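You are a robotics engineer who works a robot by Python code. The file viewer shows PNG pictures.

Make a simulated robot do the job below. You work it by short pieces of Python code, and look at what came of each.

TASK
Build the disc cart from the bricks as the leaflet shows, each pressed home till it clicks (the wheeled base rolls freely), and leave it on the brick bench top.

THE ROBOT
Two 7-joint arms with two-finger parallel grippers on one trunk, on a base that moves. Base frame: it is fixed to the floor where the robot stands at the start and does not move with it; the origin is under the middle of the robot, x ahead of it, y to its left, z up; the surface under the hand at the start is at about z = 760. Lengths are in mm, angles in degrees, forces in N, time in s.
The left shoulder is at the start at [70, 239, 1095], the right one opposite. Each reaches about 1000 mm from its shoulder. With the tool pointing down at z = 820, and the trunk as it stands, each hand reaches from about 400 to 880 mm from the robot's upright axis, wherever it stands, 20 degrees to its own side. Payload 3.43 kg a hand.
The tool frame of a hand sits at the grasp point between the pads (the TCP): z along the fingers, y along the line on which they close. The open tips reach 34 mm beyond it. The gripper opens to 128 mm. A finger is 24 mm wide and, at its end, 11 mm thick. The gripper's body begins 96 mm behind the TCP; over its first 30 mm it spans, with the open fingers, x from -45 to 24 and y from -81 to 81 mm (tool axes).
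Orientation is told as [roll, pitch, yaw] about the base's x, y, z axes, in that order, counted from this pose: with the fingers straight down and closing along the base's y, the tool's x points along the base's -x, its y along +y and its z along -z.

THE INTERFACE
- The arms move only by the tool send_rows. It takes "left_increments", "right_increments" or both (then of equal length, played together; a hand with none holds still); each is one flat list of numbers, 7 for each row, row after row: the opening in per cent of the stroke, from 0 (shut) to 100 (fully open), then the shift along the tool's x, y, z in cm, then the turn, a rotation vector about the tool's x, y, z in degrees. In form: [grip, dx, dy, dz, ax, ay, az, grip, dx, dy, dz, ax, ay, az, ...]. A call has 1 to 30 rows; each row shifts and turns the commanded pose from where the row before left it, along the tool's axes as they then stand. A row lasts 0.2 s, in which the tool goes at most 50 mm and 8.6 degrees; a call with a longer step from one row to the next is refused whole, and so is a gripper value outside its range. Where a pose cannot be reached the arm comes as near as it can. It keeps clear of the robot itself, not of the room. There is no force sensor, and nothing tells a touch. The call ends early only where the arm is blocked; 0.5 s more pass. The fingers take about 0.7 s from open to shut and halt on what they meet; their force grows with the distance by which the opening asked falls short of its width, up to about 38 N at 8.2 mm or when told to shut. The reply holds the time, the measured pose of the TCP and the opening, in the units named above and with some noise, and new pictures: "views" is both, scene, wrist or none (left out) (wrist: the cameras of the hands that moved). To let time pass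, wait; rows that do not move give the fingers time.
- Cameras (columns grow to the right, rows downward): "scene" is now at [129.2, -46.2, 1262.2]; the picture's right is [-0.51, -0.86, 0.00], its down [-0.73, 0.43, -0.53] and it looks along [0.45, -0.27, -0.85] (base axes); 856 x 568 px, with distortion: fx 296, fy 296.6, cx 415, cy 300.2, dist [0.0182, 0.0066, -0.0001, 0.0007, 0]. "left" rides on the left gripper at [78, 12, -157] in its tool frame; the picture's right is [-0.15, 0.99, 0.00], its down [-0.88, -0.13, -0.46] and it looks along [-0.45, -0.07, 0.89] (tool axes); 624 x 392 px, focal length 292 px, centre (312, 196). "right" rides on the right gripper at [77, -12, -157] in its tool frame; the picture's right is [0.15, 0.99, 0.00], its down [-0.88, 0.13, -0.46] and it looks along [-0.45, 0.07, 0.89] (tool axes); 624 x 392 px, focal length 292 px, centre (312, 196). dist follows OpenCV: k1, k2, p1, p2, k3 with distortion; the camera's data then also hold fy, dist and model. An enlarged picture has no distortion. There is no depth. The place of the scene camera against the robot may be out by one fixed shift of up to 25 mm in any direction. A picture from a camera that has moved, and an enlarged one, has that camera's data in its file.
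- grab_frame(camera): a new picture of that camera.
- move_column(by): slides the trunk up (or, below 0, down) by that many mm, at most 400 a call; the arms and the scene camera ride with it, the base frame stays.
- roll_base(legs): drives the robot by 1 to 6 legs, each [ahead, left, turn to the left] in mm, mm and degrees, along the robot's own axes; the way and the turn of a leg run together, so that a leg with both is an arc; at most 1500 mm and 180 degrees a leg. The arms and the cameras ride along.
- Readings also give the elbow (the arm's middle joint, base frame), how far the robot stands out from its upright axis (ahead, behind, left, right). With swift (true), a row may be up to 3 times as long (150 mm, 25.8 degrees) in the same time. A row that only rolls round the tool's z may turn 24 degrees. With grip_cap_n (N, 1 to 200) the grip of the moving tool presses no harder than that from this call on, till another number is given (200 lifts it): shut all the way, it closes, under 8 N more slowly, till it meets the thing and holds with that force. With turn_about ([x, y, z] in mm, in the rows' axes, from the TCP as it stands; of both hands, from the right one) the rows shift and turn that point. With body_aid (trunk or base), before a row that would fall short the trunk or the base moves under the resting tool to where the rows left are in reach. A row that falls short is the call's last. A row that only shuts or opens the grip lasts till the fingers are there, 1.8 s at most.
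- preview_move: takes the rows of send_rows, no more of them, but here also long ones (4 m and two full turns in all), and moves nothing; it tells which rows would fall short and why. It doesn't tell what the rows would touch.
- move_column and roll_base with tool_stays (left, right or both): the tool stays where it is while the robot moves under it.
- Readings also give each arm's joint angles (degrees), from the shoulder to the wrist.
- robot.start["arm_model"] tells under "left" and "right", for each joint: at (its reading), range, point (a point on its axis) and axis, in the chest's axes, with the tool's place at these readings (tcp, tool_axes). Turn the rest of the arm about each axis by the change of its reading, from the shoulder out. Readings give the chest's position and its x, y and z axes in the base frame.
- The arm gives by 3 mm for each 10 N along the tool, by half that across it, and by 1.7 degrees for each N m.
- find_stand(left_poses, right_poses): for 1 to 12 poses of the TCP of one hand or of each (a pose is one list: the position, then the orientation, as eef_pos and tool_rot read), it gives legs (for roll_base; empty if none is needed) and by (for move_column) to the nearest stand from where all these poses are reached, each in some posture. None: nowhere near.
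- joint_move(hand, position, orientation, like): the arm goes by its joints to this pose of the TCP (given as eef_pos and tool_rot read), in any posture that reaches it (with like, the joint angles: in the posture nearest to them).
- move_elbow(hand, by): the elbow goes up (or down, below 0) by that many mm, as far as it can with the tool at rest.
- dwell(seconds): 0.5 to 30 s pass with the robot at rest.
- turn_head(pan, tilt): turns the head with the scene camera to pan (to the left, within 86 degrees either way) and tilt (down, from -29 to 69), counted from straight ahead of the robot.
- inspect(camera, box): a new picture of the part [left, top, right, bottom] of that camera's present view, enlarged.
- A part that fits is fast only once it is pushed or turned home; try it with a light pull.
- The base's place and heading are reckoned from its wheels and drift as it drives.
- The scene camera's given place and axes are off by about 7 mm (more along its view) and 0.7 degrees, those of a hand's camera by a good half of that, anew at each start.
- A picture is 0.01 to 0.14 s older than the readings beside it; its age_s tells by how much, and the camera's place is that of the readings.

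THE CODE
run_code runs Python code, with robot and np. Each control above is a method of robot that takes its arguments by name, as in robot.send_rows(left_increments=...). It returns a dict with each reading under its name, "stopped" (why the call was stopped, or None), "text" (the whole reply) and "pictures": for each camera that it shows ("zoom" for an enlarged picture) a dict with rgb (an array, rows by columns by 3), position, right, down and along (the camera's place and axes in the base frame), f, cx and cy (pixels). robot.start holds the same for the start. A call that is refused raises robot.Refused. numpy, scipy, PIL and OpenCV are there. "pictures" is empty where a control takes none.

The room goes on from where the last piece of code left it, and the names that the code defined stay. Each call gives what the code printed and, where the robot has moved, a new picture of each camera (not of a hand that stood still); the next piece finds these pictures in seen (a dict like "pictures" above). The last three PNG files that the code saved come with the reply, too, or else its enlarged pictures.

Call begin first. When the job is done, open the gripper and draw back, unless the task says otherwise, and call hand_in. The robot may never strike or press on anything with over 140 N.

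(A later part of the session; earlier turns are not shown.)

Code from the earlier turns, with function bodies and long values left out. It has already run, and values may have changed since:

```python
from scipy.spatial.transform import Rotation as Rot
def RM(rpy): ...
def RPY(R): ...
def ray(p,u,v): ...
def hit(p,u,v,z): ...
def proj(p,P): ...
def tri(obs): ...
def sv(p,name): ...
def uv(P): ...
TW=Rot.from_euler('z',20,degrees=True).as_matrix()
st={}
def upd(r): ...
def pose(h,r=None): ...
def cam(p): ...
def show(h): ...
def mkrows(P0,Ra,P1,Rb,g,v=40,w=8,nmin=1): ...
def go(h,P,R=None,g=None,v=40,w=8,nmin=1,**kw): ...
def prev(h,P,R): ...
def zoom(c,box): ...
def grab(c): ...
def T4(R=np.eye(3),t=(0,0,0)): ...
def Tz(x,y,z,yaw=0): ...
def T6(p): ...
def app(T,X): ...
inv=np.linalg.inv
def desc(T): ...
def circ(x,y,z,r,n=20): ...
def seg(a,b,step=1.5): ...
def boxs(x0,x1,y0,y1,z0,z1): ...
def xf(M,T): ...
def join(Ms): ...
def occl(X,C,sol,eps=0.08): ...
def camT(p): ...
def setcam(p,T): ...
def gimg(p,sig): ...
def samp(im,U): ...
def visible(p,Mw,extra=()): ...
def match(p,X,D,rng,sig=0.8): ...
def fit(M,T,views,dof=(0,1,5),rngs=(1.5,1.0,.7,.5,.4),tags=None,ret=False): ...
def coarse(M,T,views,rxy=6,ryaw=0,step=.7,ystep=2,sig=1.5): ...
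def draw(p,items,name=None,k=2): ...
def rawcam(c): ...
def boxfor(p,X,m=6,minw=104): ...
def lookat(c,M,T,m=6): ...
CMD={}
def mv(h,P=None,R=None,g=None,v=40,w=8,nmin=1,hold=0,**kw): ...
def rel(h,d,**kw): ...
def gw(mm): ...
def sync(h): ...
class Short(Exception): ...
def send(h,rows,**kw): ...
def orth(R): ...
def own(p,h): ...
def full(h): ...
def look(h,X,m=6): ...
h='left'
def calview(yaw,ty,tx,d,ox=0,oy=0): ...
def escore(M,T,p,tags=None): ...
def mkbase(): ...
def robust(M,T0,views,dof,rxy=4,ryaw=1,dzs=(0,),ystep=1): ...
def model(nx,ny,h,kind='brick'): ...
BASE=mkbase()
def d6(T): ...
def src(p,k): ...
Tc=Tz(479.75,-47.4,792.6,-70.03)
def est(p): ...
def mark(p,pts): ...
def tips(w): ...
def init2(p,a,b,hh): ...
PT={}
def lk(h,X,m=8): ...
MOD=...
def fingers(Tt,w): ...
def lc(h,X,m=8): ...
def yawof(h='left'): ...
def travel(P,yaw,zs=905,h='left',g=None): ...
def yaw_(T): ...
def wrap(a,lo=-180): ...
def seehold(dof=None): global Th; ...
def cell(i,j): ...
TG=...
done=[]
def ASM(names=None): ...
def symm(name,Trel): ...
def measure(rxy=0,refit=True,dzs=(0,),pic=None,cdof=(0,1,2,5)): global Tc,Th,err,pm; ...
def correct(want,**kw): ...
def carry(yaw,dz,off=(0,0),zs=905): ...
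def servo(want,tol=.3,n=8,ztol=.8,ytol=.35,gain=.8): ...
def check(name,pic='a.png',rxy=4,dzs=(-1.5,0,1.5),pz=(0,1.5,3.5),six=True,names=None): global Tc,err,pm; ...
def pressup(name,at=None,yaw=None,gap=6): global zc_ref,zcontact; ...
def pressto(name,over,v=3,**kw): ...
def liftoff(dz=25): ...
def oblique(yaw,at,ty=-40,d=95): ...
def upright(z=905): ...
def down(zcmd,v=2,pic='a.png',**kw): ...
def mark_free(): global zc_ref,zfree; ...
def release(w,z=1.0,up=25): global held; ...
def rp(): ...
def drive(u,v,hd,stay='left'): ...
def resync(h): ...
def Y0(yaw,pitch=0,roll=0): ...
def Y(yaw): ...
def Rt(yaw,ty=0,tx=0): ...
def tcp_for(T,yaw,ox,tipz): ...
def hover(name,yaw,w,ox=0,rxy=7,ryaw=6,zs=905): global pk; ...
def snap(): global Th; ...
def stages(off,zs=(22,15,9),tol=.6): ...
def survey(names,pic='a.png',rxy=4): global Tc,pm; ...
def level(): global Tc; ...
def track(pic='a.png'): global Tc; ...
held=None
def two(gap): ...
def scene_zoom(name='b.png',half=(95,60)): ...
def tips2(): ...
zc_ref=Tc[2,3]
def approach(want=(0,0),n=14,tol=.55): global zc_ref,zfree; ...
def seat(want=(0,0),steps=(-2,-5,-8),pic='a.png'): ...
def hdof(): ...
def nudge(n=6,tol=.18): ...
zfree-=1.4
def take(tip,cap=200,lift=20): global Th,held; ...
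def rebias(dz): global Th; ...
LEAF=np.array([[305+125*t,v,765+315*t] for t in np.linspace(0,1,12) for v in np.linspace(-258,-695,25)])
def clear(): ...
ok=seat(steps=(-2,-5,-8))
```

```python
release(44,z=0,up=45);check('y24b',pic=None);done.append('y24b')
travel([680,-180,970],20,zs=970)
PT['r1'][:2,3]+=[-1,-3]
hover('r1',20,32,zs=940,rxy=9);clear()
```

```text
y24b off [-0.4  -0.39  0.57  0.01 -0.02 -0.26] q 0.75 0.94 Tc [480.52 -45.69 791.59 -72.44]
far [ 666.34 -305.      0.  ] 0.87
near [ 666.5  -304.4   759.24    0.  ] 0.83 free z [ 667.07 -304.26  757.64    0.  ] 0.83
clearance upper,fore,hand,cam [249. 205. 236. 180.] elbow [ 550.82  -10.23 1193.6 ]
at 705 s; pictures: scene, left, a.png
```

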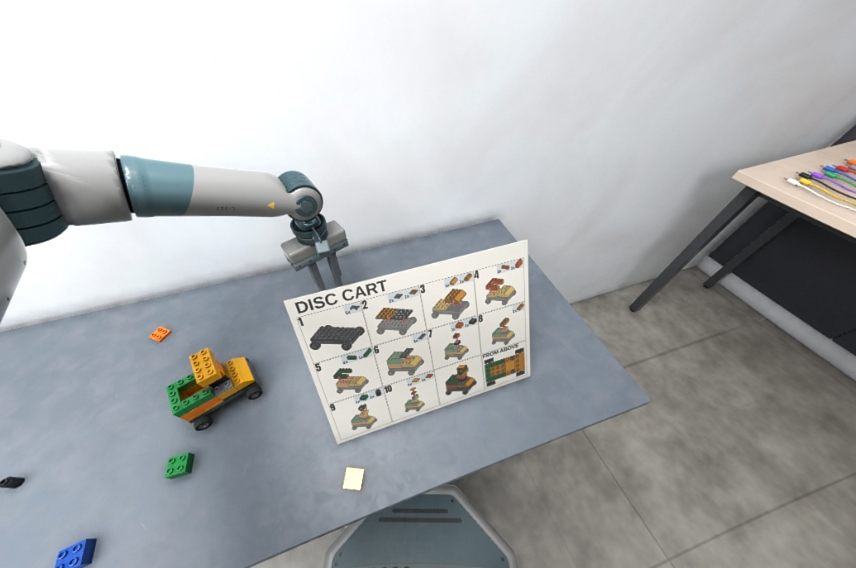

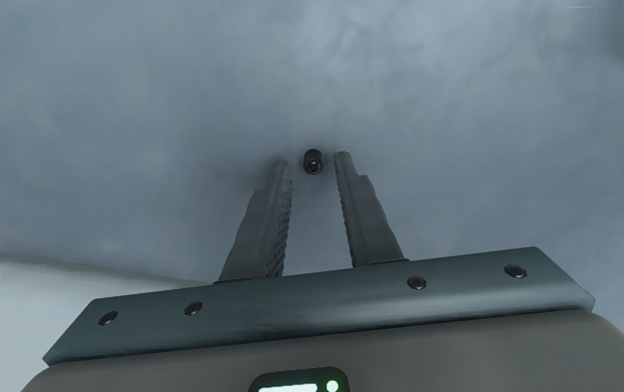

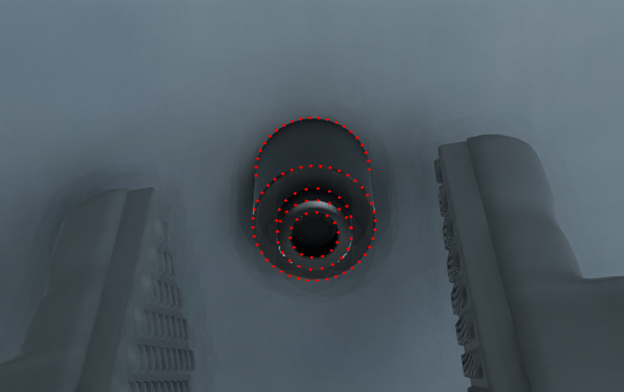

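```python
REF=None
def measure(rxy=0,refit=True,dzs=(0,),pic=None,cdof=(0,1,2,5)):
    global Tc,Th,pm,err
    h='left';A=ASM();M=MOD[held]
    p=lc(h,np.vstack([app(Tc,A['X']),app(CMD[h]@Th,M['X'])]),3+rxy);fo=p['occ'];Tp=p['Tt']@Th
    p2=lc(h,app(CMD[h]@Th@Tz(0,0,-4),M['X']),14)
    Tp,qh=fit(M,Tp,[p2],dof=hdof(),rngs=(.6,.4,.3));Th=inv(p['Tt'])@Tp
    p['occ']=fo+xf(M,Tp)['sol']
    Tc,q=robust(A,Tc,[p],cdof,rxy=rxy or 2,ryaw=1 if rxy else 0,dzs=dzs);Tr=Tc;qr=0
    if REF:
        B=join([xf(MOD[n],TG[n]) for n in REF]);p2['occ']=p['occ']+xf(A,Tc)['sol']*0+xf(join([xf(MOD[n],TG[n]) for n in done if n not in REF and TG[n][2,3]>=TG[REF[0]][2,3]] or [BASE]),Tc)['sol']
        Tr,qr=fit(B,Tc,[p2],dof=(0,1),rngs=(.8,.5,.35))
    p['occ']=fo;p2['occ']=fo;pm=p;Trel=inv(Tr)@Tp;Tt=symm(held,Trel)
    err=np.r_[Trel[:3,3]-Tt[:3,3],wrap(yaw_(Trel)-yaw_(Tt))]
    print('err',err,'q %.2f %.2f %.2f'%(q,qr,qh),'ref',(inv(Tc)@Tr)[:2,3],'Tc',desc(Tc)[[0,1,2,5] if len(cdof)<6 else slice(6)],'Th',desc(Th)[:3])
    if pic: draw(p2,[(A,Tr),(M,Tp)],pic,k=1.5)
    return err
p=take(7,cap=20)
mv(h,[680,-290,950]);mv(h,[680,-180,985])
REF=['y24b'];Tc[2,3]=791.5
carry(90,20,zs=985);show(h)
measure(rxy=6,dzs=(-2,0,2),pic='a.png')
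```

```text
at grasp: z est 759.97 free 758.65 0.83 0.83
width 15.0 14.6
expected [   1.01    0.     40.54  179.85    0.16 -159.8 ] 
held [   0.78    0.09   40.54  179.85    0.16 -159.8 ] 0.8 
6dof [  -0.03   -0.06   42.63  179.85    0.16 -159.8 ] 0.82
left P [509.68 -60.64 942.5 ] rpy [ 0.1  0.1 17.6] w 14.6 q [100.8, 78.3, -110.0, 131.9, -94.8, 81.6, -89.1] elb [ 383.88  247.84 1234.5 ]
err [-1.43 -1.25 20.89  0.  ] q 0.62 0.88 0.83 ref [-0.11  0.1 ] Tc [481.96 -46.79 790.61 -72.41] Th [ 0.8   0.08 40.54]
at 718 s; pictures: scene, left, a.png
```

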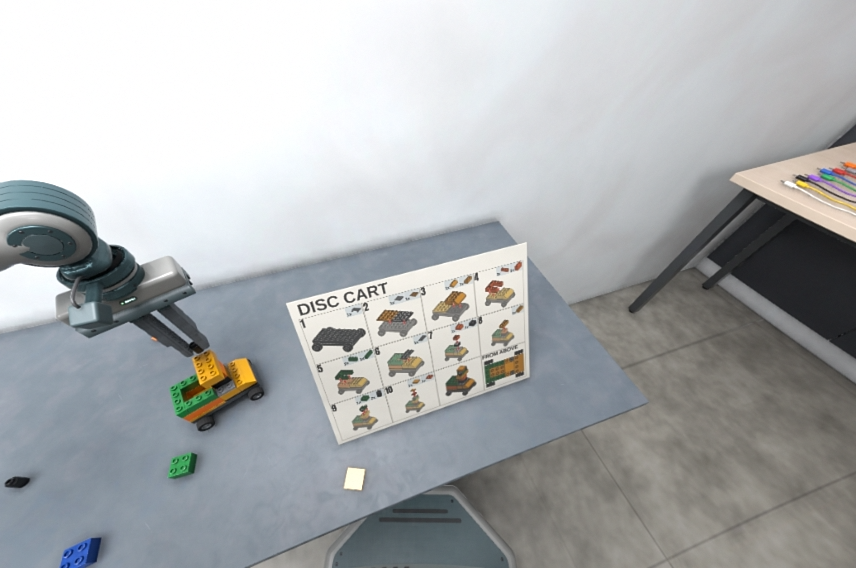

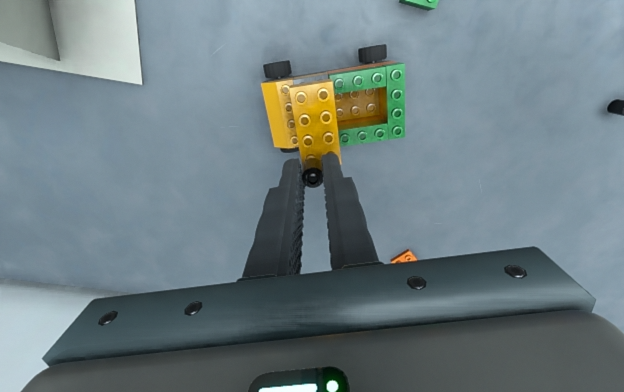

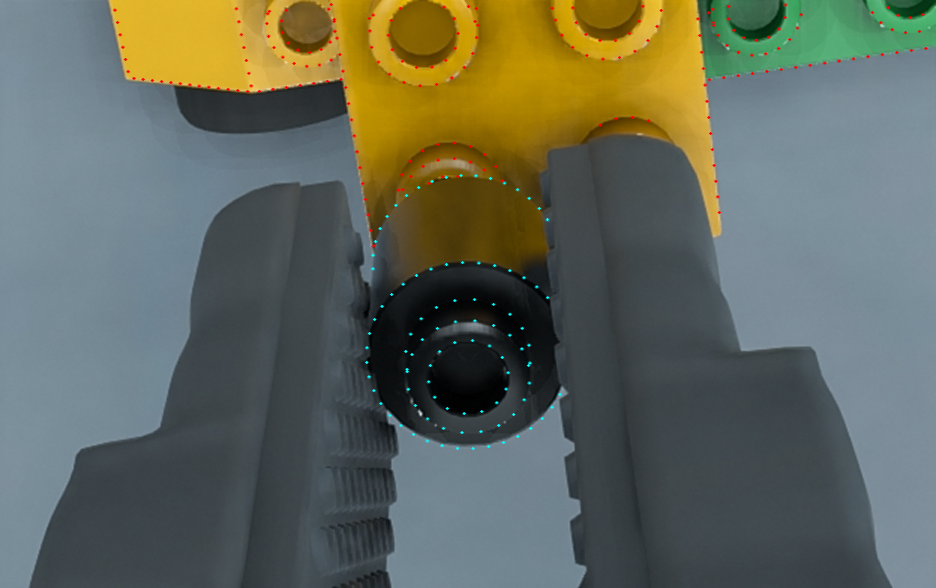

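```python
stages((0,0),zs=(10,),tol=1.0)
ok=seat(steps=(-.7,-2.2));print(ok)
```

```text
err [-0.64 -0.82  9.4   0.  ] q 0.67 0.90 0.83 ref [-0.11  0.04] Tc [483.01 -47.12 791.21 -72.43] Th [ 0.79  0.09 40.54]
err [ 0.75 -0.66  6.55  0.  ] q 0.64 0.91 0.83 ref [-0.17  0.02] Tc [483.19 -46.16 791.06 -72.42] Th [ 0.81  0.1  40.54]
err [0.66 0.17 6.1  0.  ] q 0.67 0.93 0.80 ref [-0.08  0.03] Tc [482.68 -45.73 790.26 -72.42] Th [ 0.82  0.09 40.54]
err [0.67 0.19 6.05 0.  ] q 0.67 0.93 0.79 ref [-0.08  0.04] Tc [482.38 -45.3  789.51 -72.41] Th [ 0.81  0.09 40.54]
err [0.67 0.23 5.93 0.  ] q 0.66 0.96 0.79 ref [-0.1   0.11] Tc [481.93 -44.94 788.87 -72.4 ] Th [ 0.81  0.09 40.54]
err [0.66 0.22 5.99 0.  ] q 0.65 0.94 0.80 ref [-0.18  0.1 ] Tc [481.73 -44.64 788.19 -72.38] Th [ 0.81  0.1  40.54]
err [0.66 0.21 5.99 0.  ] q 0.65 0.95 0.79 ref [-0.17  0.12] Tc [481.41 -44.22 787.49 -72.38] Th [ 0.81  0.1  40.54]
err [0.67 0.29 5.8  0.  ] q 0.64 0.95 0.82 ref [-0.16  0.17] Tc [481.   -43.82 786.99 -72.39] Th [ 0.8   0.09 40.54]
err [0.67 0.24 5.96 0.  ] q 0.66 0.94 0.81 ref [-0.11  0.15] Tc [480.76 -43.3  786.33 -72.4 ] Th [ 0.8   0.09 40.54]
err [0.67 0.23 5.94 0.  ] q 0.69 0.95 0.80 ref [-0.06  0.09] Tc [480.62 -42.77 785.69 -72.42] Th [ 0.81  0.08 40.54]
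err [0.65 0.16 6.19 0.  ] q 0.65 0.93 0.82 ref [-0.13  0.01] Tc [480.57 -42.41 784.8  -72.42] Th [ 0.81  0.09 40.54]
err [0.72 0.37 5.94 0.  ] q 0.65 0.93 0.76 ref [-0.15  0.09] Tc [480.04 -42.07 784.16 -72.4 ] Th [ 0.72  0.05 40.54]
err [ 0.79  0.61  5.68 -0.  ] q 0.69 0.93 0.67 ref [-0.07  0.06] Tc [479.54 -41.47 783.78 -72.42] Th [ 0.6   0.   40.54]
err [0.77 0.56 5.94 0.  ] q 0.63 0.91 0.66 ref [-0.14 -0.12] Tc [479.44 -40.99 783.14 -72.52] Th [ 0.58  0.01 40.54]
err [0.78 0.79 5.12 0.  ] q 0.69 0.87 0.55 ref [-0.08  0.07] Tc [478.49 -40.48 783.31 -72.57] Th [ 0.45  0.05 40.54]
NOT ALIGNED
False
at 727 s; pictures: scene, left, 1176_zoom.png, 1178_zoom.png, 1179_zoom.png
```

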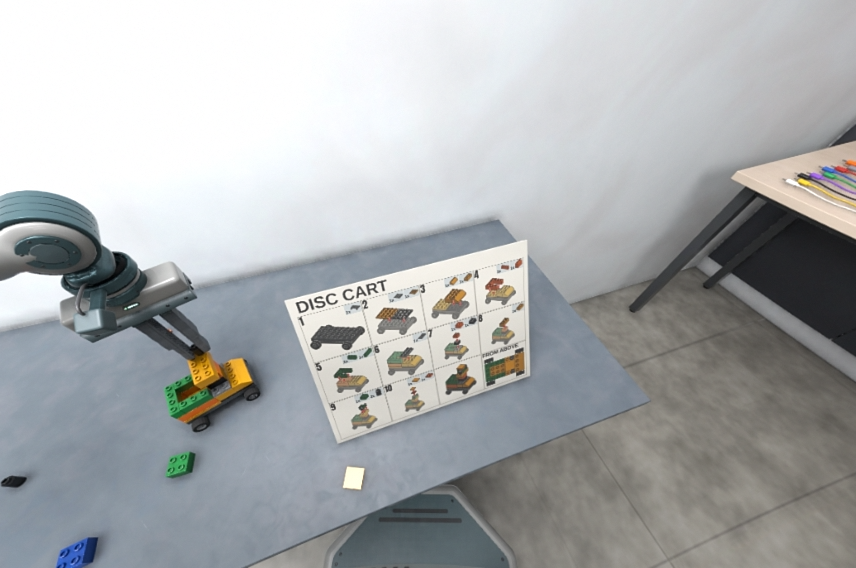

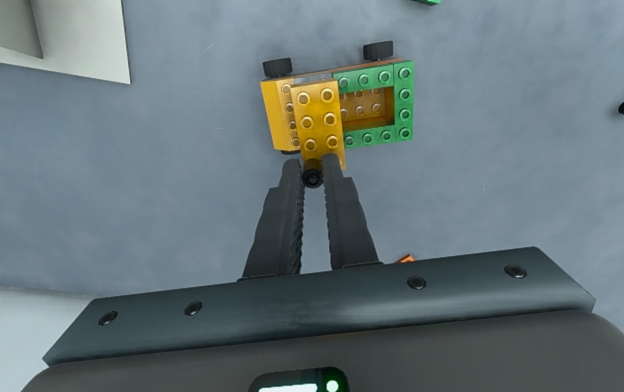

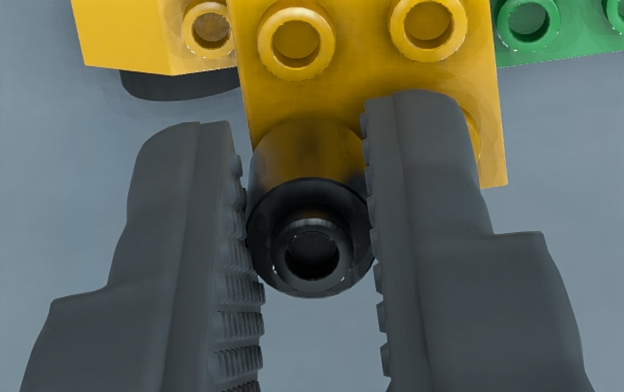

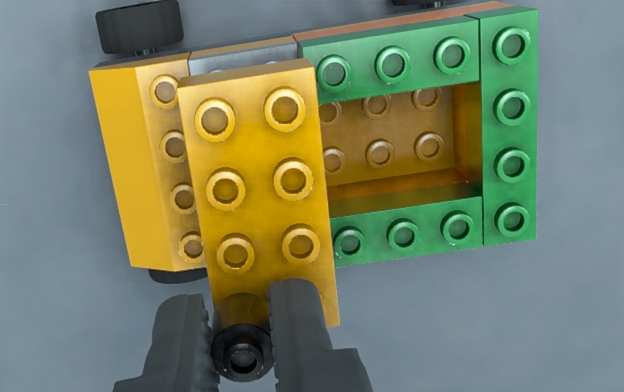

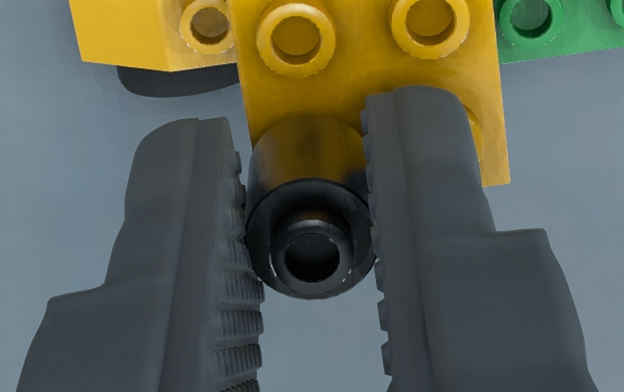

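```python
rel(h,[0,0,8],v=2);rel(h,[0,0,14],v=4);Tc[2,3]=791
Th[2,3]=42.4;Th[0,3]=-.2
M=MOD['r1'];p=lc(h,app(CMD[h]@Th,M['X']),6)
T,q=robust(M,p['Tt']@Th,[p],(0,1),rxy=2,ryaw=0);print(desc(inv(p['Tt'])@T),q)
T2,q=fit(M,T,[p],dof=(0,1,3,4),rngs=(.6,.4,.3));print(desc(inv(p['Tt'])@T2),q)
T3,q=fit(M,T2,[p],dof=(0,1,2,3,4),rngs=(.6,.4,.3));print(desc(inv(p['Tt'])@T3),q)
im=draw(p,[(M,T2)],k=2);sv(im[150:700,350:950],'b.png')
Th=inv(p['Tt'])@T
measure(rxy=6,dzs=(-2,0,2),pic='a.png',cdof=range(6));level()
f=grab('scene');u=proj(f,Tc[:3,3]+[0,0,85]);sv(zoom('scene',[u[0]-71,u[1]-47,u[0]+71,u[1]+47]),'c.png')
```

```text
[  -0.65   -0.19   42.4   179.85    0.16 -159.8 ] 0.5876288659793815
[   0.1     0.07   42.4   179.7    -2.43 -159.79] 0.8144329896907216
[  -0.53   -0.06   44.17  179.2    -3.12 -159.78] 0.8865979381443299
err [ 5.39 -0.43 17.16  0.  ] q 0.71 0.91 0.61 ref [0.06 0.06] Tc [480.02 -35.51 791.15   0.21  -0.35 -73.6 ] Th [-0.63 -0.18 42.4 ]
at 730 s; pictures: scene, left, b.png, a.png, c.png
```

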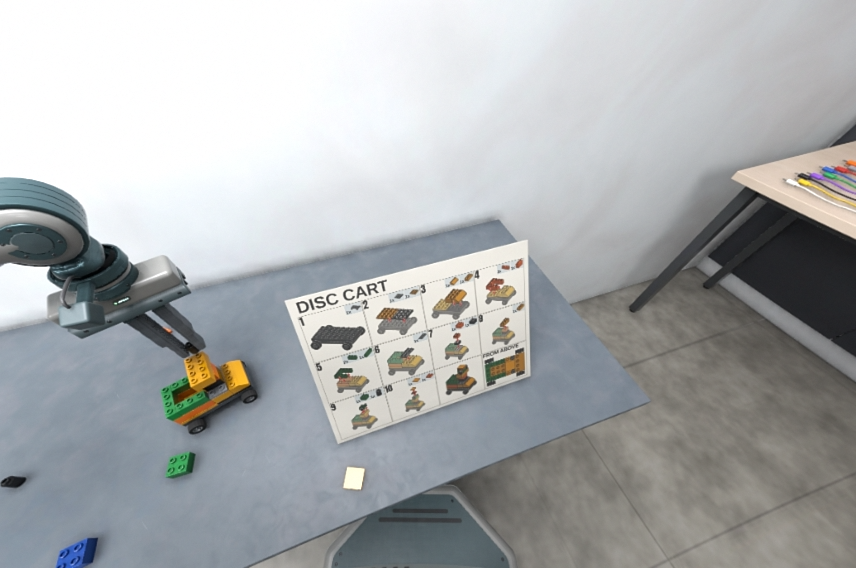

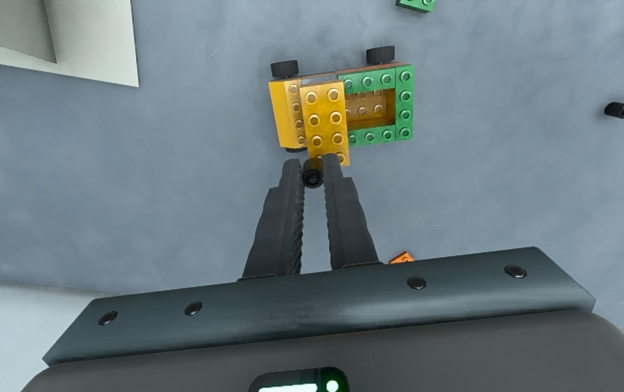

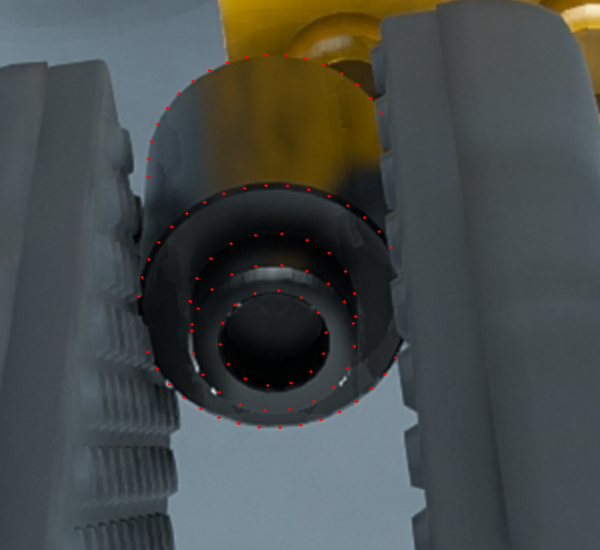

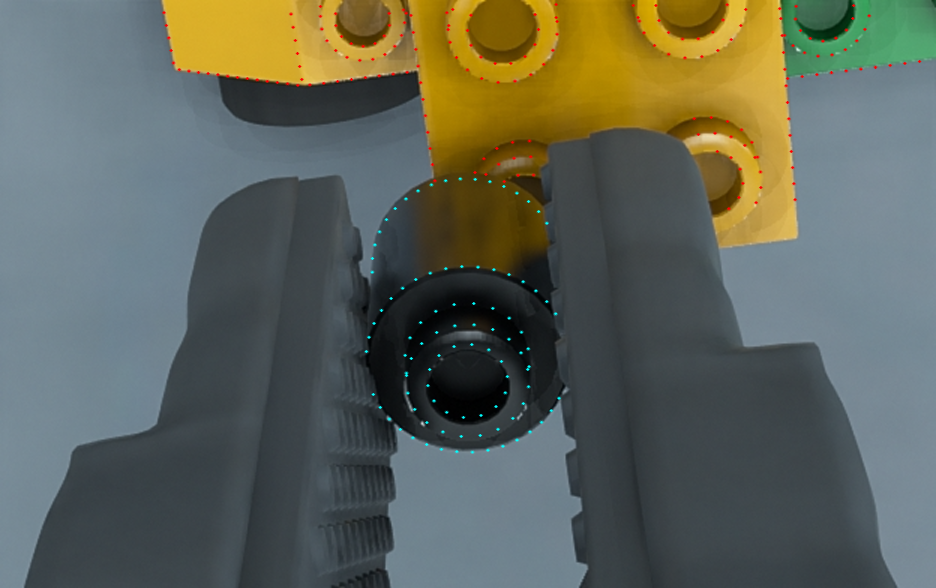

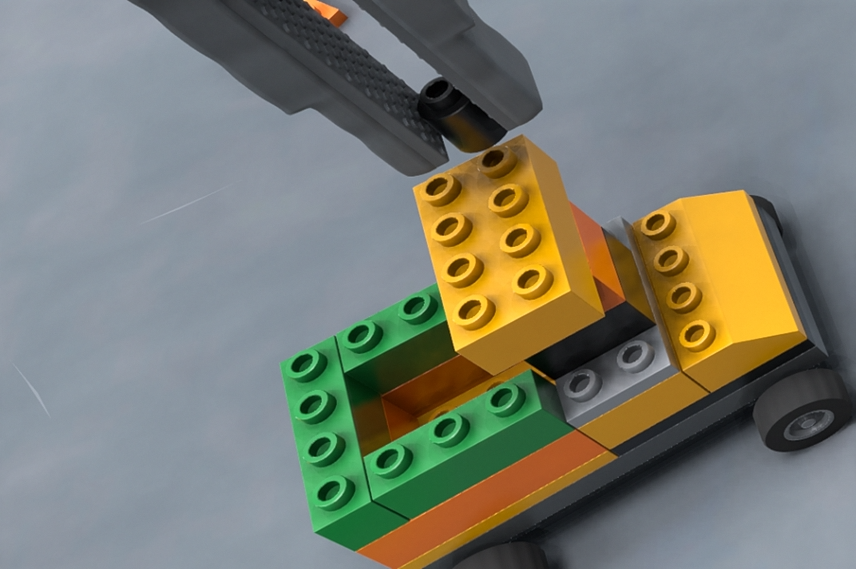

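```python
Th=inv(p['Tt'])@T2
Tw=CMD[h]@Th;ax=np.cross(Tw[:3,2],[0,0,1]);Rc=Rot.from_rotvec(ax).as_matrix();print(np.degrees(ax))
mv(h,Tw[:3,3]+Rc@(CMD[h][:3,3]-Tw[:3,3]),Rc@CMD[h][:3,:3])
def approach(want=(0,0),n=10,tol=.4,zt0=6.0):
    z00=Tc[2,3]
    for i in range(n):
        if Tc[2,3]<z00-2: print('EARLY CONTACT');return False
        e=err[:2]-want;good=max(abs(e))<tol and abs(err[3])<.6
        if good and err[2]<zt0+.8:
            mark_free();P=CMD[h][:3,3]-Tc[:3,:3]@[*(.3*e),0];mv(h,P+[0,0,2.8-err[2]],v=3);Tc[2,3]-=.5;measure(dzs=(0,-1,1))
            if max(abs(err[:2]))<.7: return True
            print('off, lifting');rel(h,[0,0,3.5]);Tc[2,3]=zc_ref;measure(dzs=(0,-1,1));continue
        zt=err[2] if abs(err[2]-zt0)<.7 else max(zt0,err[2]-3)
        if abs(err[3])<.3: err[3]=0
        correct([*(err[:2]-.7*e),zt]);measure()
    return False
measure(rxy=3)
stages((0,0),zs=(10,),tol=1.0)
print(approach());measure(pic='a.png')
```

```text
[ 0.18 -2.44  0.  ]
err [ 5.93 -1.58 18.32  0.  ] q 0.67 0.94 0.79 ref [-0.11  0.04] Tc [479.54 -34.27 790.26 -73.47] Th [ 0.11  0.08 42.4 ]
err [0.08 0.67 9.55 0.  ] q 0.70 0.91 0.84 ref [-0.05  0.04] Tc [478.82 -34.34 790.71 -73.46] Th [ 0.14  0.07 42.4 ]
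err [-0.8   1.11  6.64 -0.  ] q 0.69 0.88 0.81 ref [-0.05  0.02] Tc [478.2  -35.37 790.62 -73.47] Th [ 0.15  0.07 42.4 ]
err [-0.95  1.02  6.41  0.  ] q 0.70 0.93 0.82 ref [-0.06  0.03] Tc [477.73 -36.27 790.85 -73.47] Th [ 0.16  0.07 42.4 ]
err [-0.77 -0.43  6.68  0.  ] q 0.70 0.94 0.82 ref [-0.07  0.05] Tc [478.58 -36.53 790.58 -73.47] Th [ 0.14  0.07 42.4 ]
err [-0.07  0.09  6.    0.  ] q 0.70 0.91 0.84 ref [-0.1  0. ] Tc [478.37 -36.45 791.26 -73.46] Th [ 0.13  0.07 42.4 ]
err [-0.15 -0.43  3.42  0.  ] q 0.71 0.87 0.80 ref [-0.1   0.01] Tc [478.89 -36.41 790.64 -73.47] Th [ 0.12  0.06 42.4 ]
True
err [-0.15 -0.42  3.37  0.  ] q 0.69 0.89 0.79 ref [-0.09 -0.  ] Tc [478.88 -36.41 790.69 -73.47] Th [ 0.12  0.06 42.4 ]
at 734 s; pictures: scene, left, a.png
```

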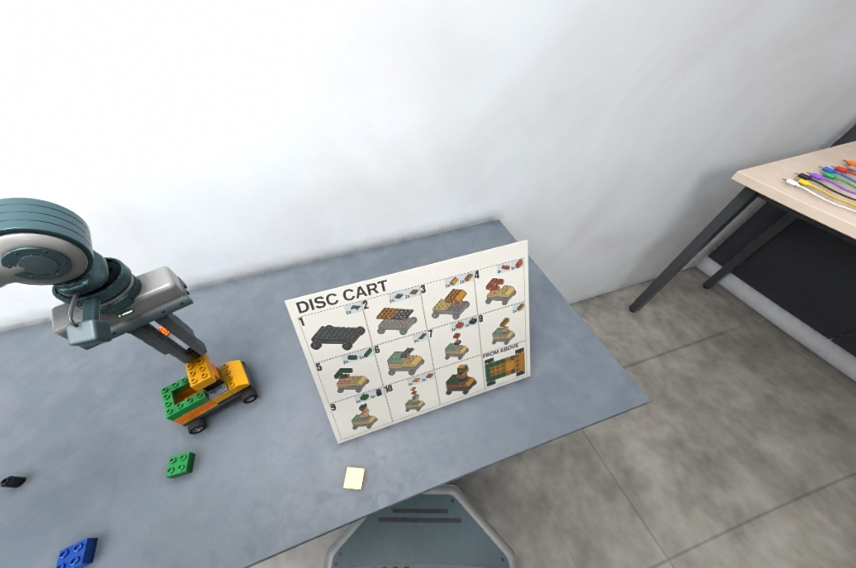

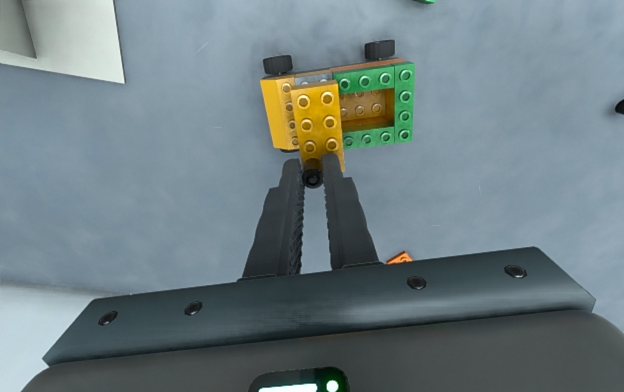

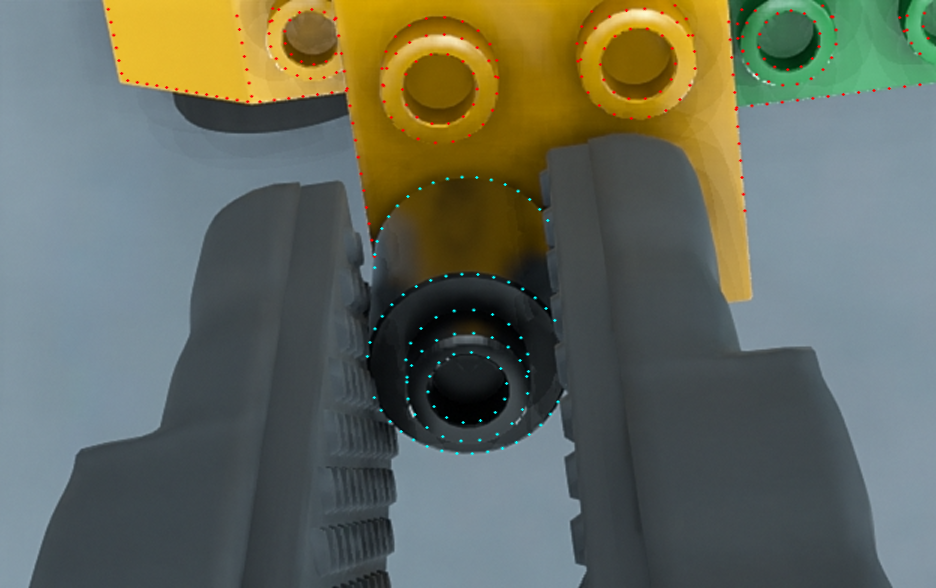

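```python
for zc in(1.5,0,-1.5,-3):
    down(zc,v=1)
```

```text
cmd 1.5 err [-0.15 -0.41  3.33  0.  ] q 0.70 0.88 0.81 ref [-0.08  0.02] Tc [478.83 -36.41 789.43 -73.45] Th [ 0.14  0.06 42.4 ]
cmd 0.0 err [0.14 0.3  2.43 0.  ] q 0.71 0.94 0.77 ref [-0.09  0.01] Tc [478.11 -36.35 788.83 -73.48] Th [ 0.12  0.04 42.4 ]
cmd -1.5 err [0.16 0.24 1.88 0.  ] q 0.68 0.88 0.80 ref [-0.15  0.02] Tc [478.25 -36.44 787.88 -73.46] Th [ 0.12  0.04 42.4 ]
cmd -3.0 err [0.16 0.3  0.41 0.  ] q 0.68 0.88 0.87 ref [-0.14  0.03] Tc [478.28 -36.42 787.85 -73.47] Th [ 0.04  0.03 42.4 ]
at 737 s; pictures: scene, left, a.png
```

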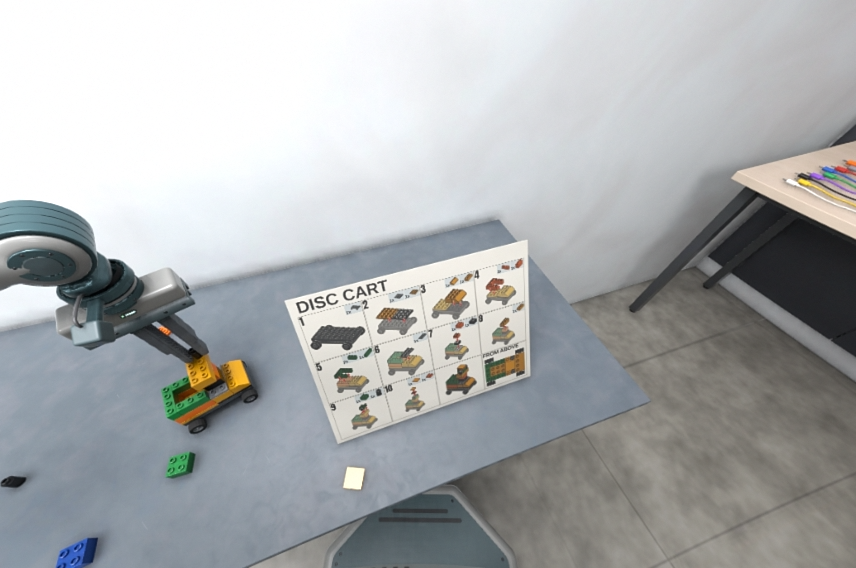

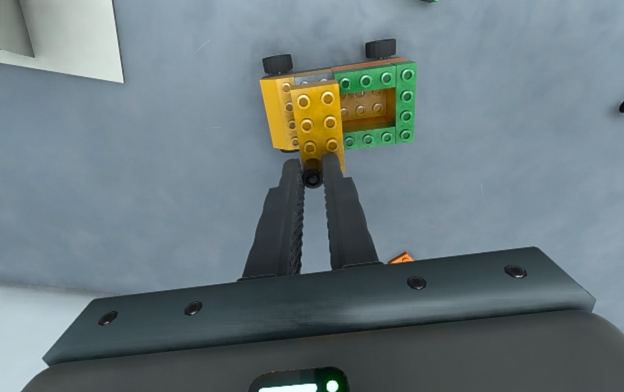

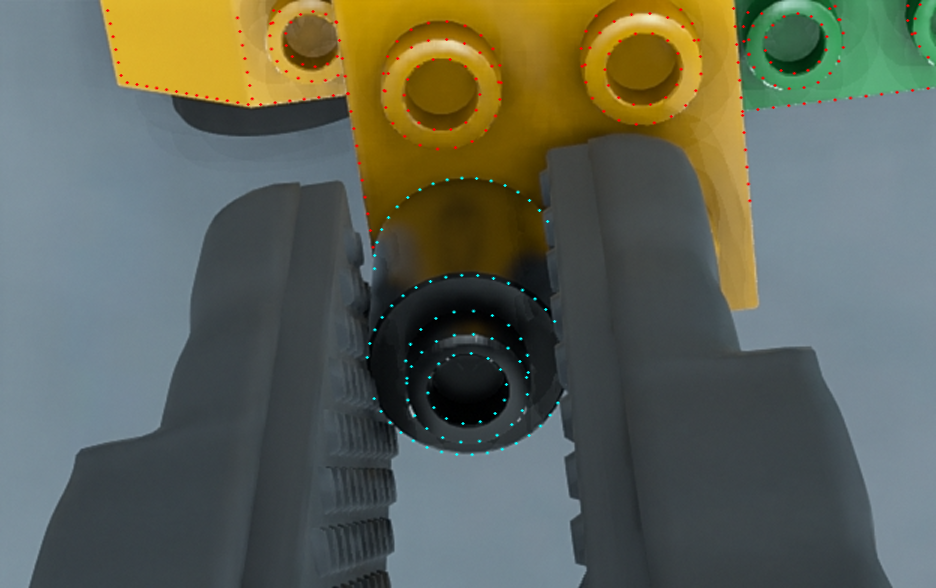

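```python
zl=err[2]
for zc in(-4.5,-6,-7.5):
    down(zc,v=1)
    if zl-err[2]<.15: break
    zl=err[2]
```

```text
cmd -4.5 err [ 0.16  0.37 -0.75  0.  ] q 0.70 0.91 0.87 ref [-0.13  0.06] Tc [478.11 -36.46 787.51 -73.49] Th [ 0.03  0.03 42.4 ]
cmd -6.0 err [ 0.15  0.38 -0.78  0.  ] q 0.70 0.90 0.88 ref [-0.13  0.08] Tc [478.08 -36.46 786.04 -73.48] Th [ 0.03  0.04 42.4 ]
at 738 s; pictures: scene, a.png
```

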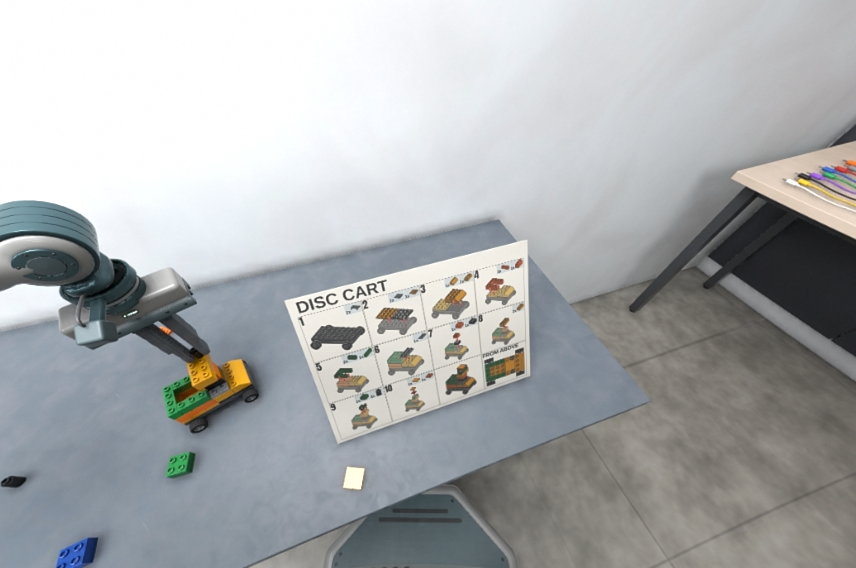

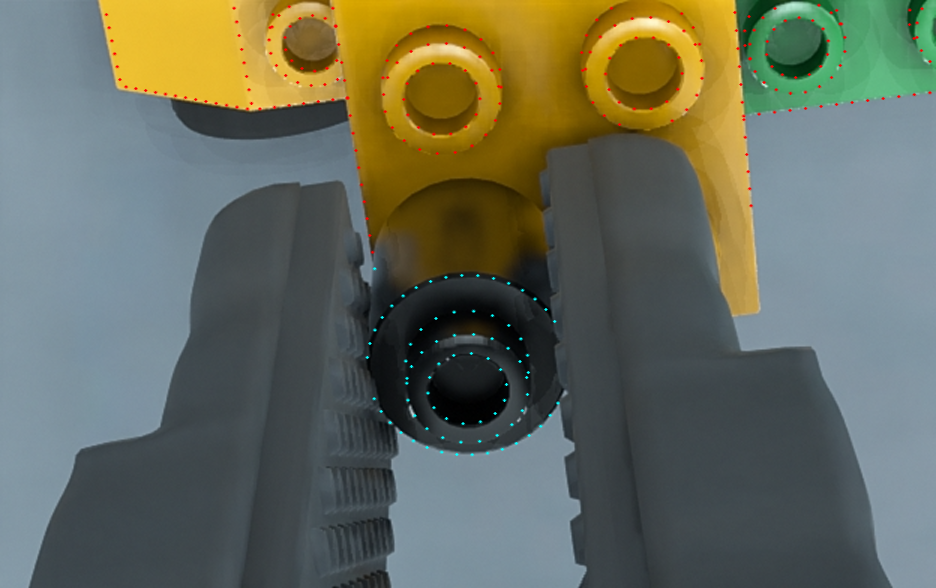

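```python
zfree-=.8
release(26,z=0,up=45);check('r1',pic=None);done.append('r1')
mv(h,[*CMD[h][:2,3],1000],Y(20),grip_cap_n=200);mv(h,[580,0,1000],Y(20),g=100)
drive(-55,0,0);show(h)
upd(robot.turn_head(pan=-5,tilt=52))
hover('g22',-1,48,zs=1000,rxy=10);show(h)
```

```text
r1 off [ 0.12 -0.03 -0.04  0.    0.    0.  ] q 0.70 0.78 Tc [478.22 -36.88 790.66 -73.41]
['robot x, y, heading: [-51.6, 24.0, -21.5]', 'stands out: [686.0, 299.0, 379.0, 692.0]'] [-56.7   4.9  -1.5]
left P [581.88 -10.2  998.4 ] rpy [-0.1 -0.1 19.3] w 127.5 q [99.1, 13.5, -100.1, 85.1, -80.8, 82.7, -88.9] elb [ 441.58  298.96 1274.6 ]
far [368.91  23.55  86.24] 0.9
near [369.18  22.1  758.51  86.27] 0.98 free z [369.17  22.11 758.54  86.27] 0.98
left P [366.13  24.71 827.  ] rpy [ 0.1 -0.1 -3.7] w 48.4 q [86.4, 18.3, -112.1, 122.6, -106.1, 72.7, -74.7] elb [ 439.29  337.71 1172.4 ]
at 762 s; pictures: scene, right, left, a.png
```

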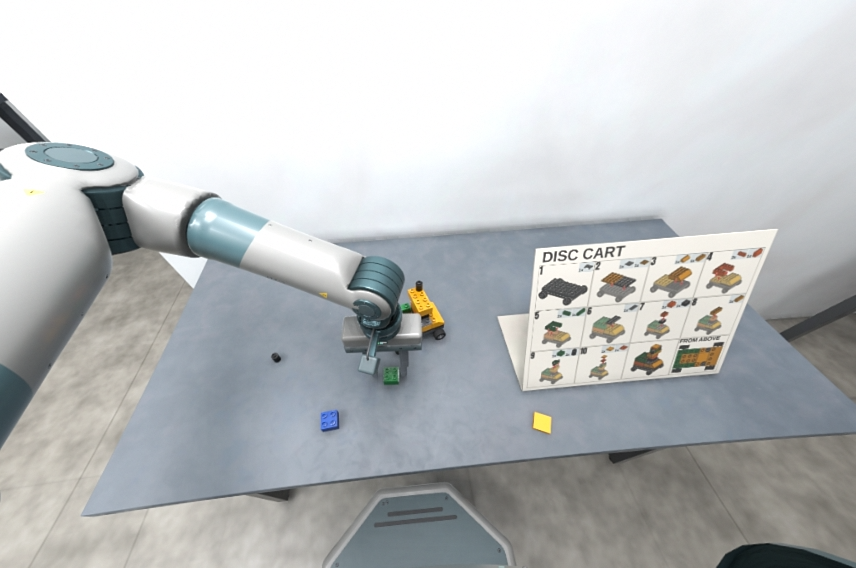

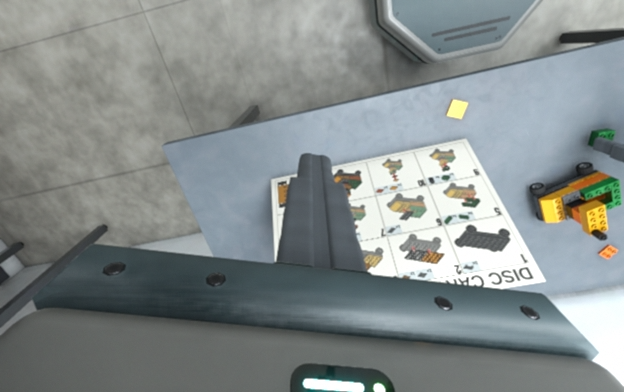

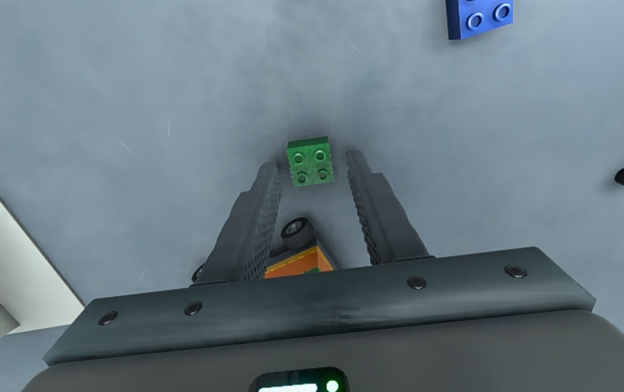

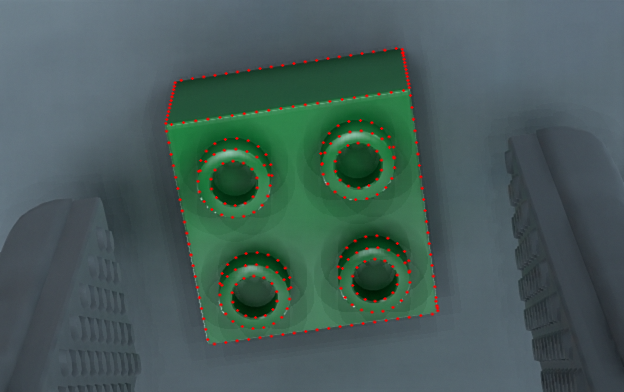

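```python
p=take(5);snap()
Tc[2,3]=791
carry(90,32,off=(0,-3),zs=1000)
measure(rxy=13,dzs=(-2,0,2),pic='a.png')
```

```text
at grasp: z est 759.03 free 758.24 0.95 0.98
width 31.4 30.6
expected [   0.91    0.     38.89 -179.9    -0.     90.02] 
held [   0.8     0.13   38.89 -179.9     0.     89.88] 0.9 
6dof [   0.83    0.18   38.97 -179.74    0.17   89.86] 0.93
err [-1.85 -5.31 34.2   0.01] q 0.66 0.89 0.93 ref [-0.17 -0.05] Tc [481.15 -38.03 788.8  -73.41] Th [ 0.82  0.13 38.89]
at 773 s; pictures: scene, left, a.png
```

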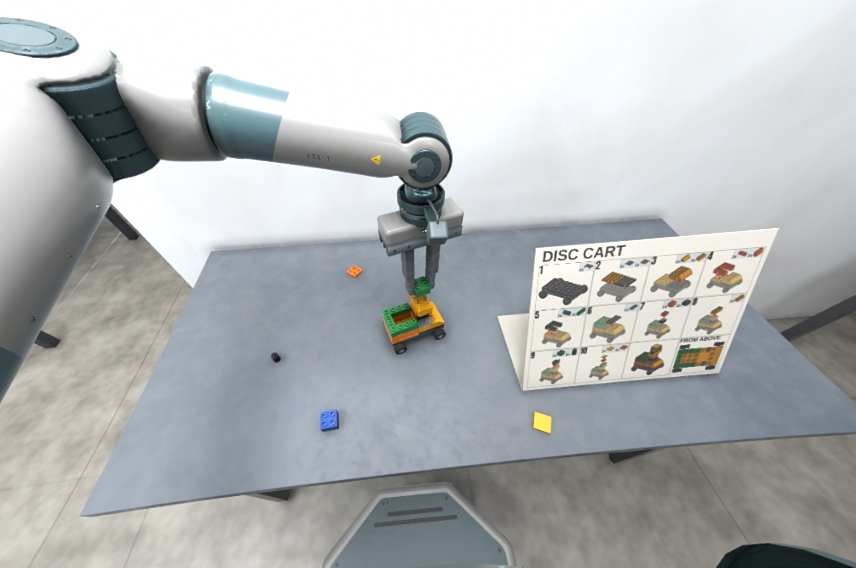

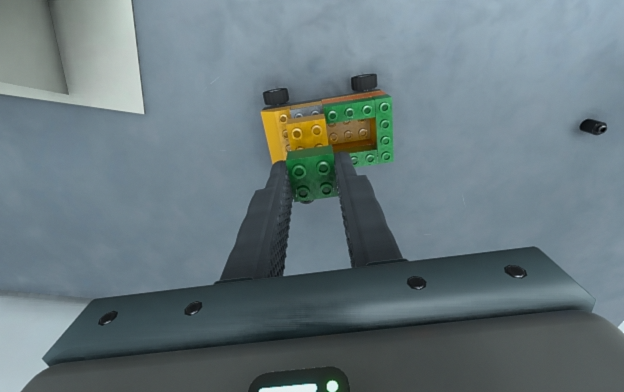

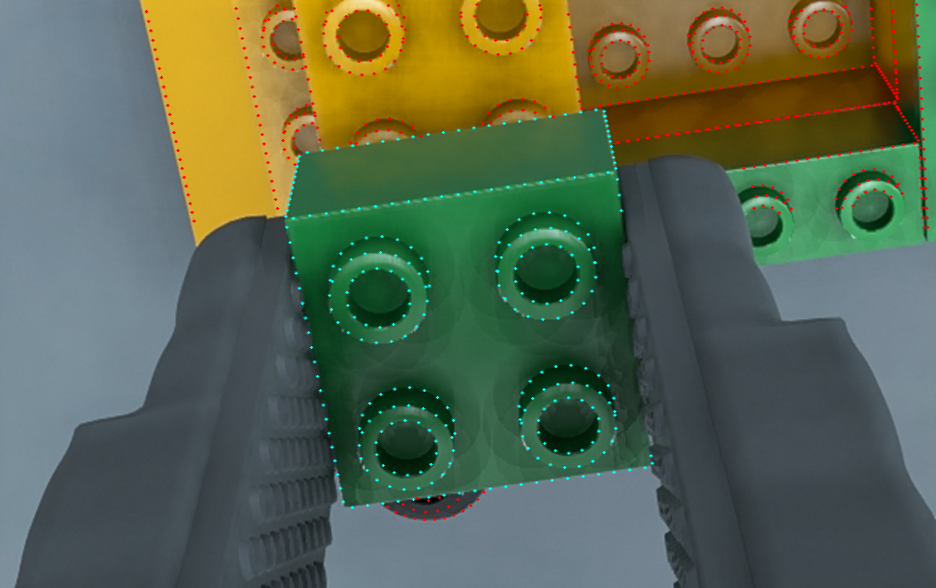

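```python
stages((0,-2.5),zs=(25,11),tol=1.0)
stages((0,-1.2),zs=(7.5,),tol=1.0)
ok=seat(want=(0,-.15),steps=(-2,-5,-8));print(ok)
```

```text
err [-1.05 -2.16 23.84 -0.01] q 0.72 0.89 0.93 ref [-0.25 -0.13] Tc [481.24 -39.19 789.96 -73.39] Th [ 0.81  0.13 38.89]
err [ 0.03 -1.72 23.83 -0.01] q 0.72 0.93 0.93 ref [-0.29 -0.13] Tc [480.49 -39.19 790.89 -73.39] Th [ 0.81  0.13 38.89]
err [-0.89 -2.92 11.73 -0.03] q 0.71 0.86 0.93 ref [-0.29 -0.15] Tc [481.17 -39.93 790.16 -73.37] Th [ 0.81  0.13 38.89]
err [ 0.47 -2.22  7.69 -0.01] q 0.71 0.83 0.92 ref [-0.31 -0.15] Tc [482.02 -39.21 789.97 -73.39] Th [ 0.81  0.12 38.89]
err [ 0.65 -1.44  7.61  0.  ] q 0.72 0.86 0.92 ref [-0.27 -0.15] Tc [481.9  -38.64 789.9  -73.4 ] Th [ 0.81  0.11 38.89]
err [0.11 0.23 5.69 0.01] q 0.71 0.90 0.94 ref [-0.24 -0.14] Tc [481.16 -38.9  790.21 -73.41] Th [ 0.81  0.13 38.89]
err [-0.08 -0.13  3.79 -0.03] q 0.71 0.85 0.93 ref [-0.23 -0.06] Tc [481.29 -39.   789.22 -73.37] Th [ 0.81  0.13 38.89]
cmd 1.0 err [-0.08 -0.03  3.21  0.03] q 0.75 0.86 0.95 ref [-0.04 -0.01] Tc [481.53 -39.3  787.92   0.13  -0.29 -73.43] Th [ 0.8   0.13 38.89]
cmd -2.0 err [-0.07 -0.02  0.56  0.01] q 0.75 0.87 0.96 ref [-0.04 -0.  ] Tc [481.55 -39.43 787.55   0.1   -0.35 -73.61] Th [ 0.79  0.13 38.89]
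cmd -5.0 err [-0.07 -0.01  0.14  0.03] q 0.75 0.88 0.94 ref [-0.03 -0.02] Tc [481.78 -39.35 784.97   0.19  -0.33 -73.63] Th [ 0.79  0.12 38.89]
cmd -8.0 err [-0.08 -0.01  0.12  0.02] q 0.75 0.87 0.93 ref [-0.04 -0.02] Tc [481.76 -39.33 782.     0.19  -0.32 -73.62] Th [ 0.79  0.13 38.89]
True
at 781 s; pictures: scene, left, a.png
```

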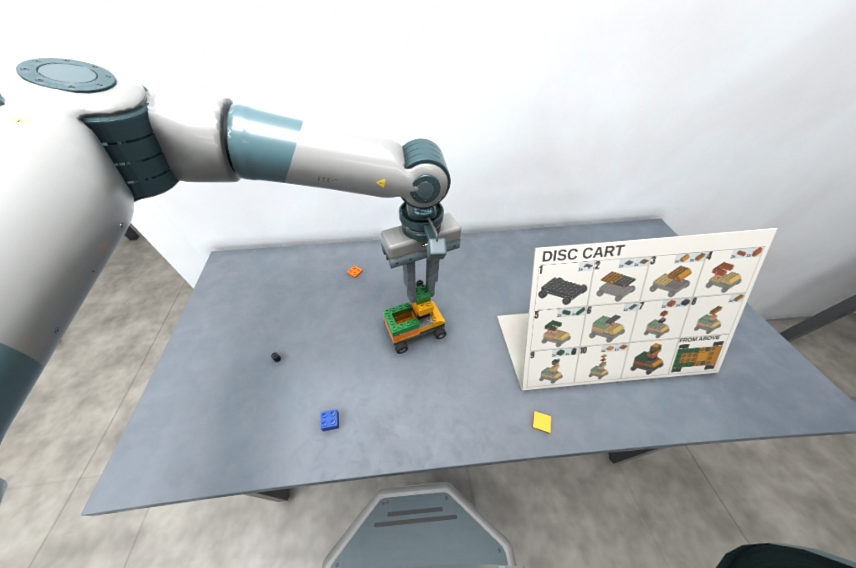

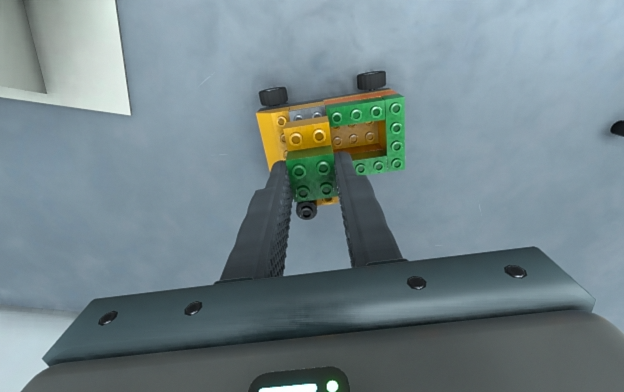

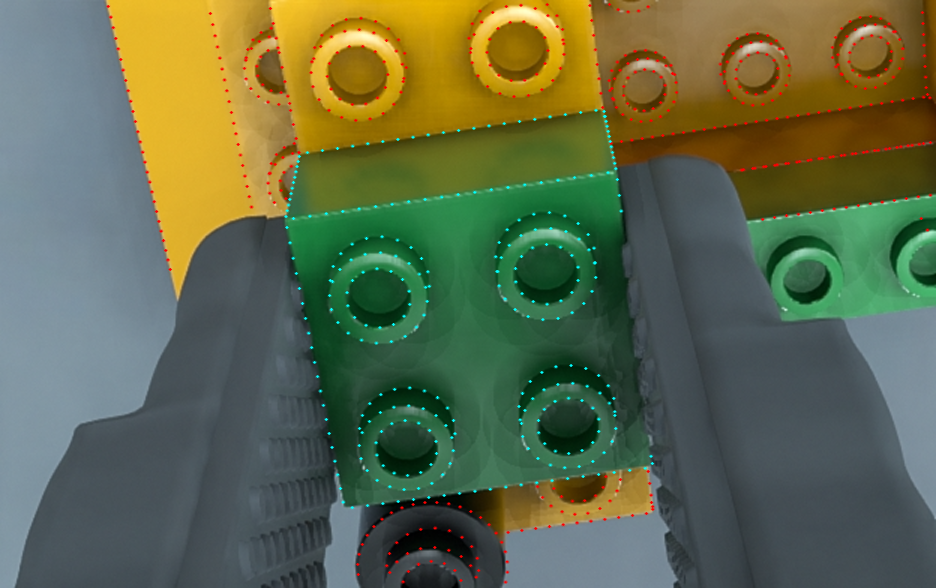

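```python
release(44,z=0,up=45);done.append('g22');REF=['y24b','g22']
hover('r2',17,32,ox=-7.2,zs=1000,rxy=9)
p=take(7)
```

```text
far [441.19 276.63   0.  ] 0.9
near [440.8  276.31 758.54   0.  ] 0.86 free z [441.36 276.4  757.06   0.  ] 0.84
at grasp: z est 759.08 free 757.44 0.78 0.81
width 14.7 14.2
expected [  -7.66    0.     40.77 -179.97    0.1  -163.  ] 
held [  -7.63    0.18   40.77 -179.97    0.1  -163.  ] 0.73 
6dof [  -9.7    -0.14   45.19 -179.97    0.1  -163.  ] 0.74
at 798 s; pictures: scene, left, a.png
```

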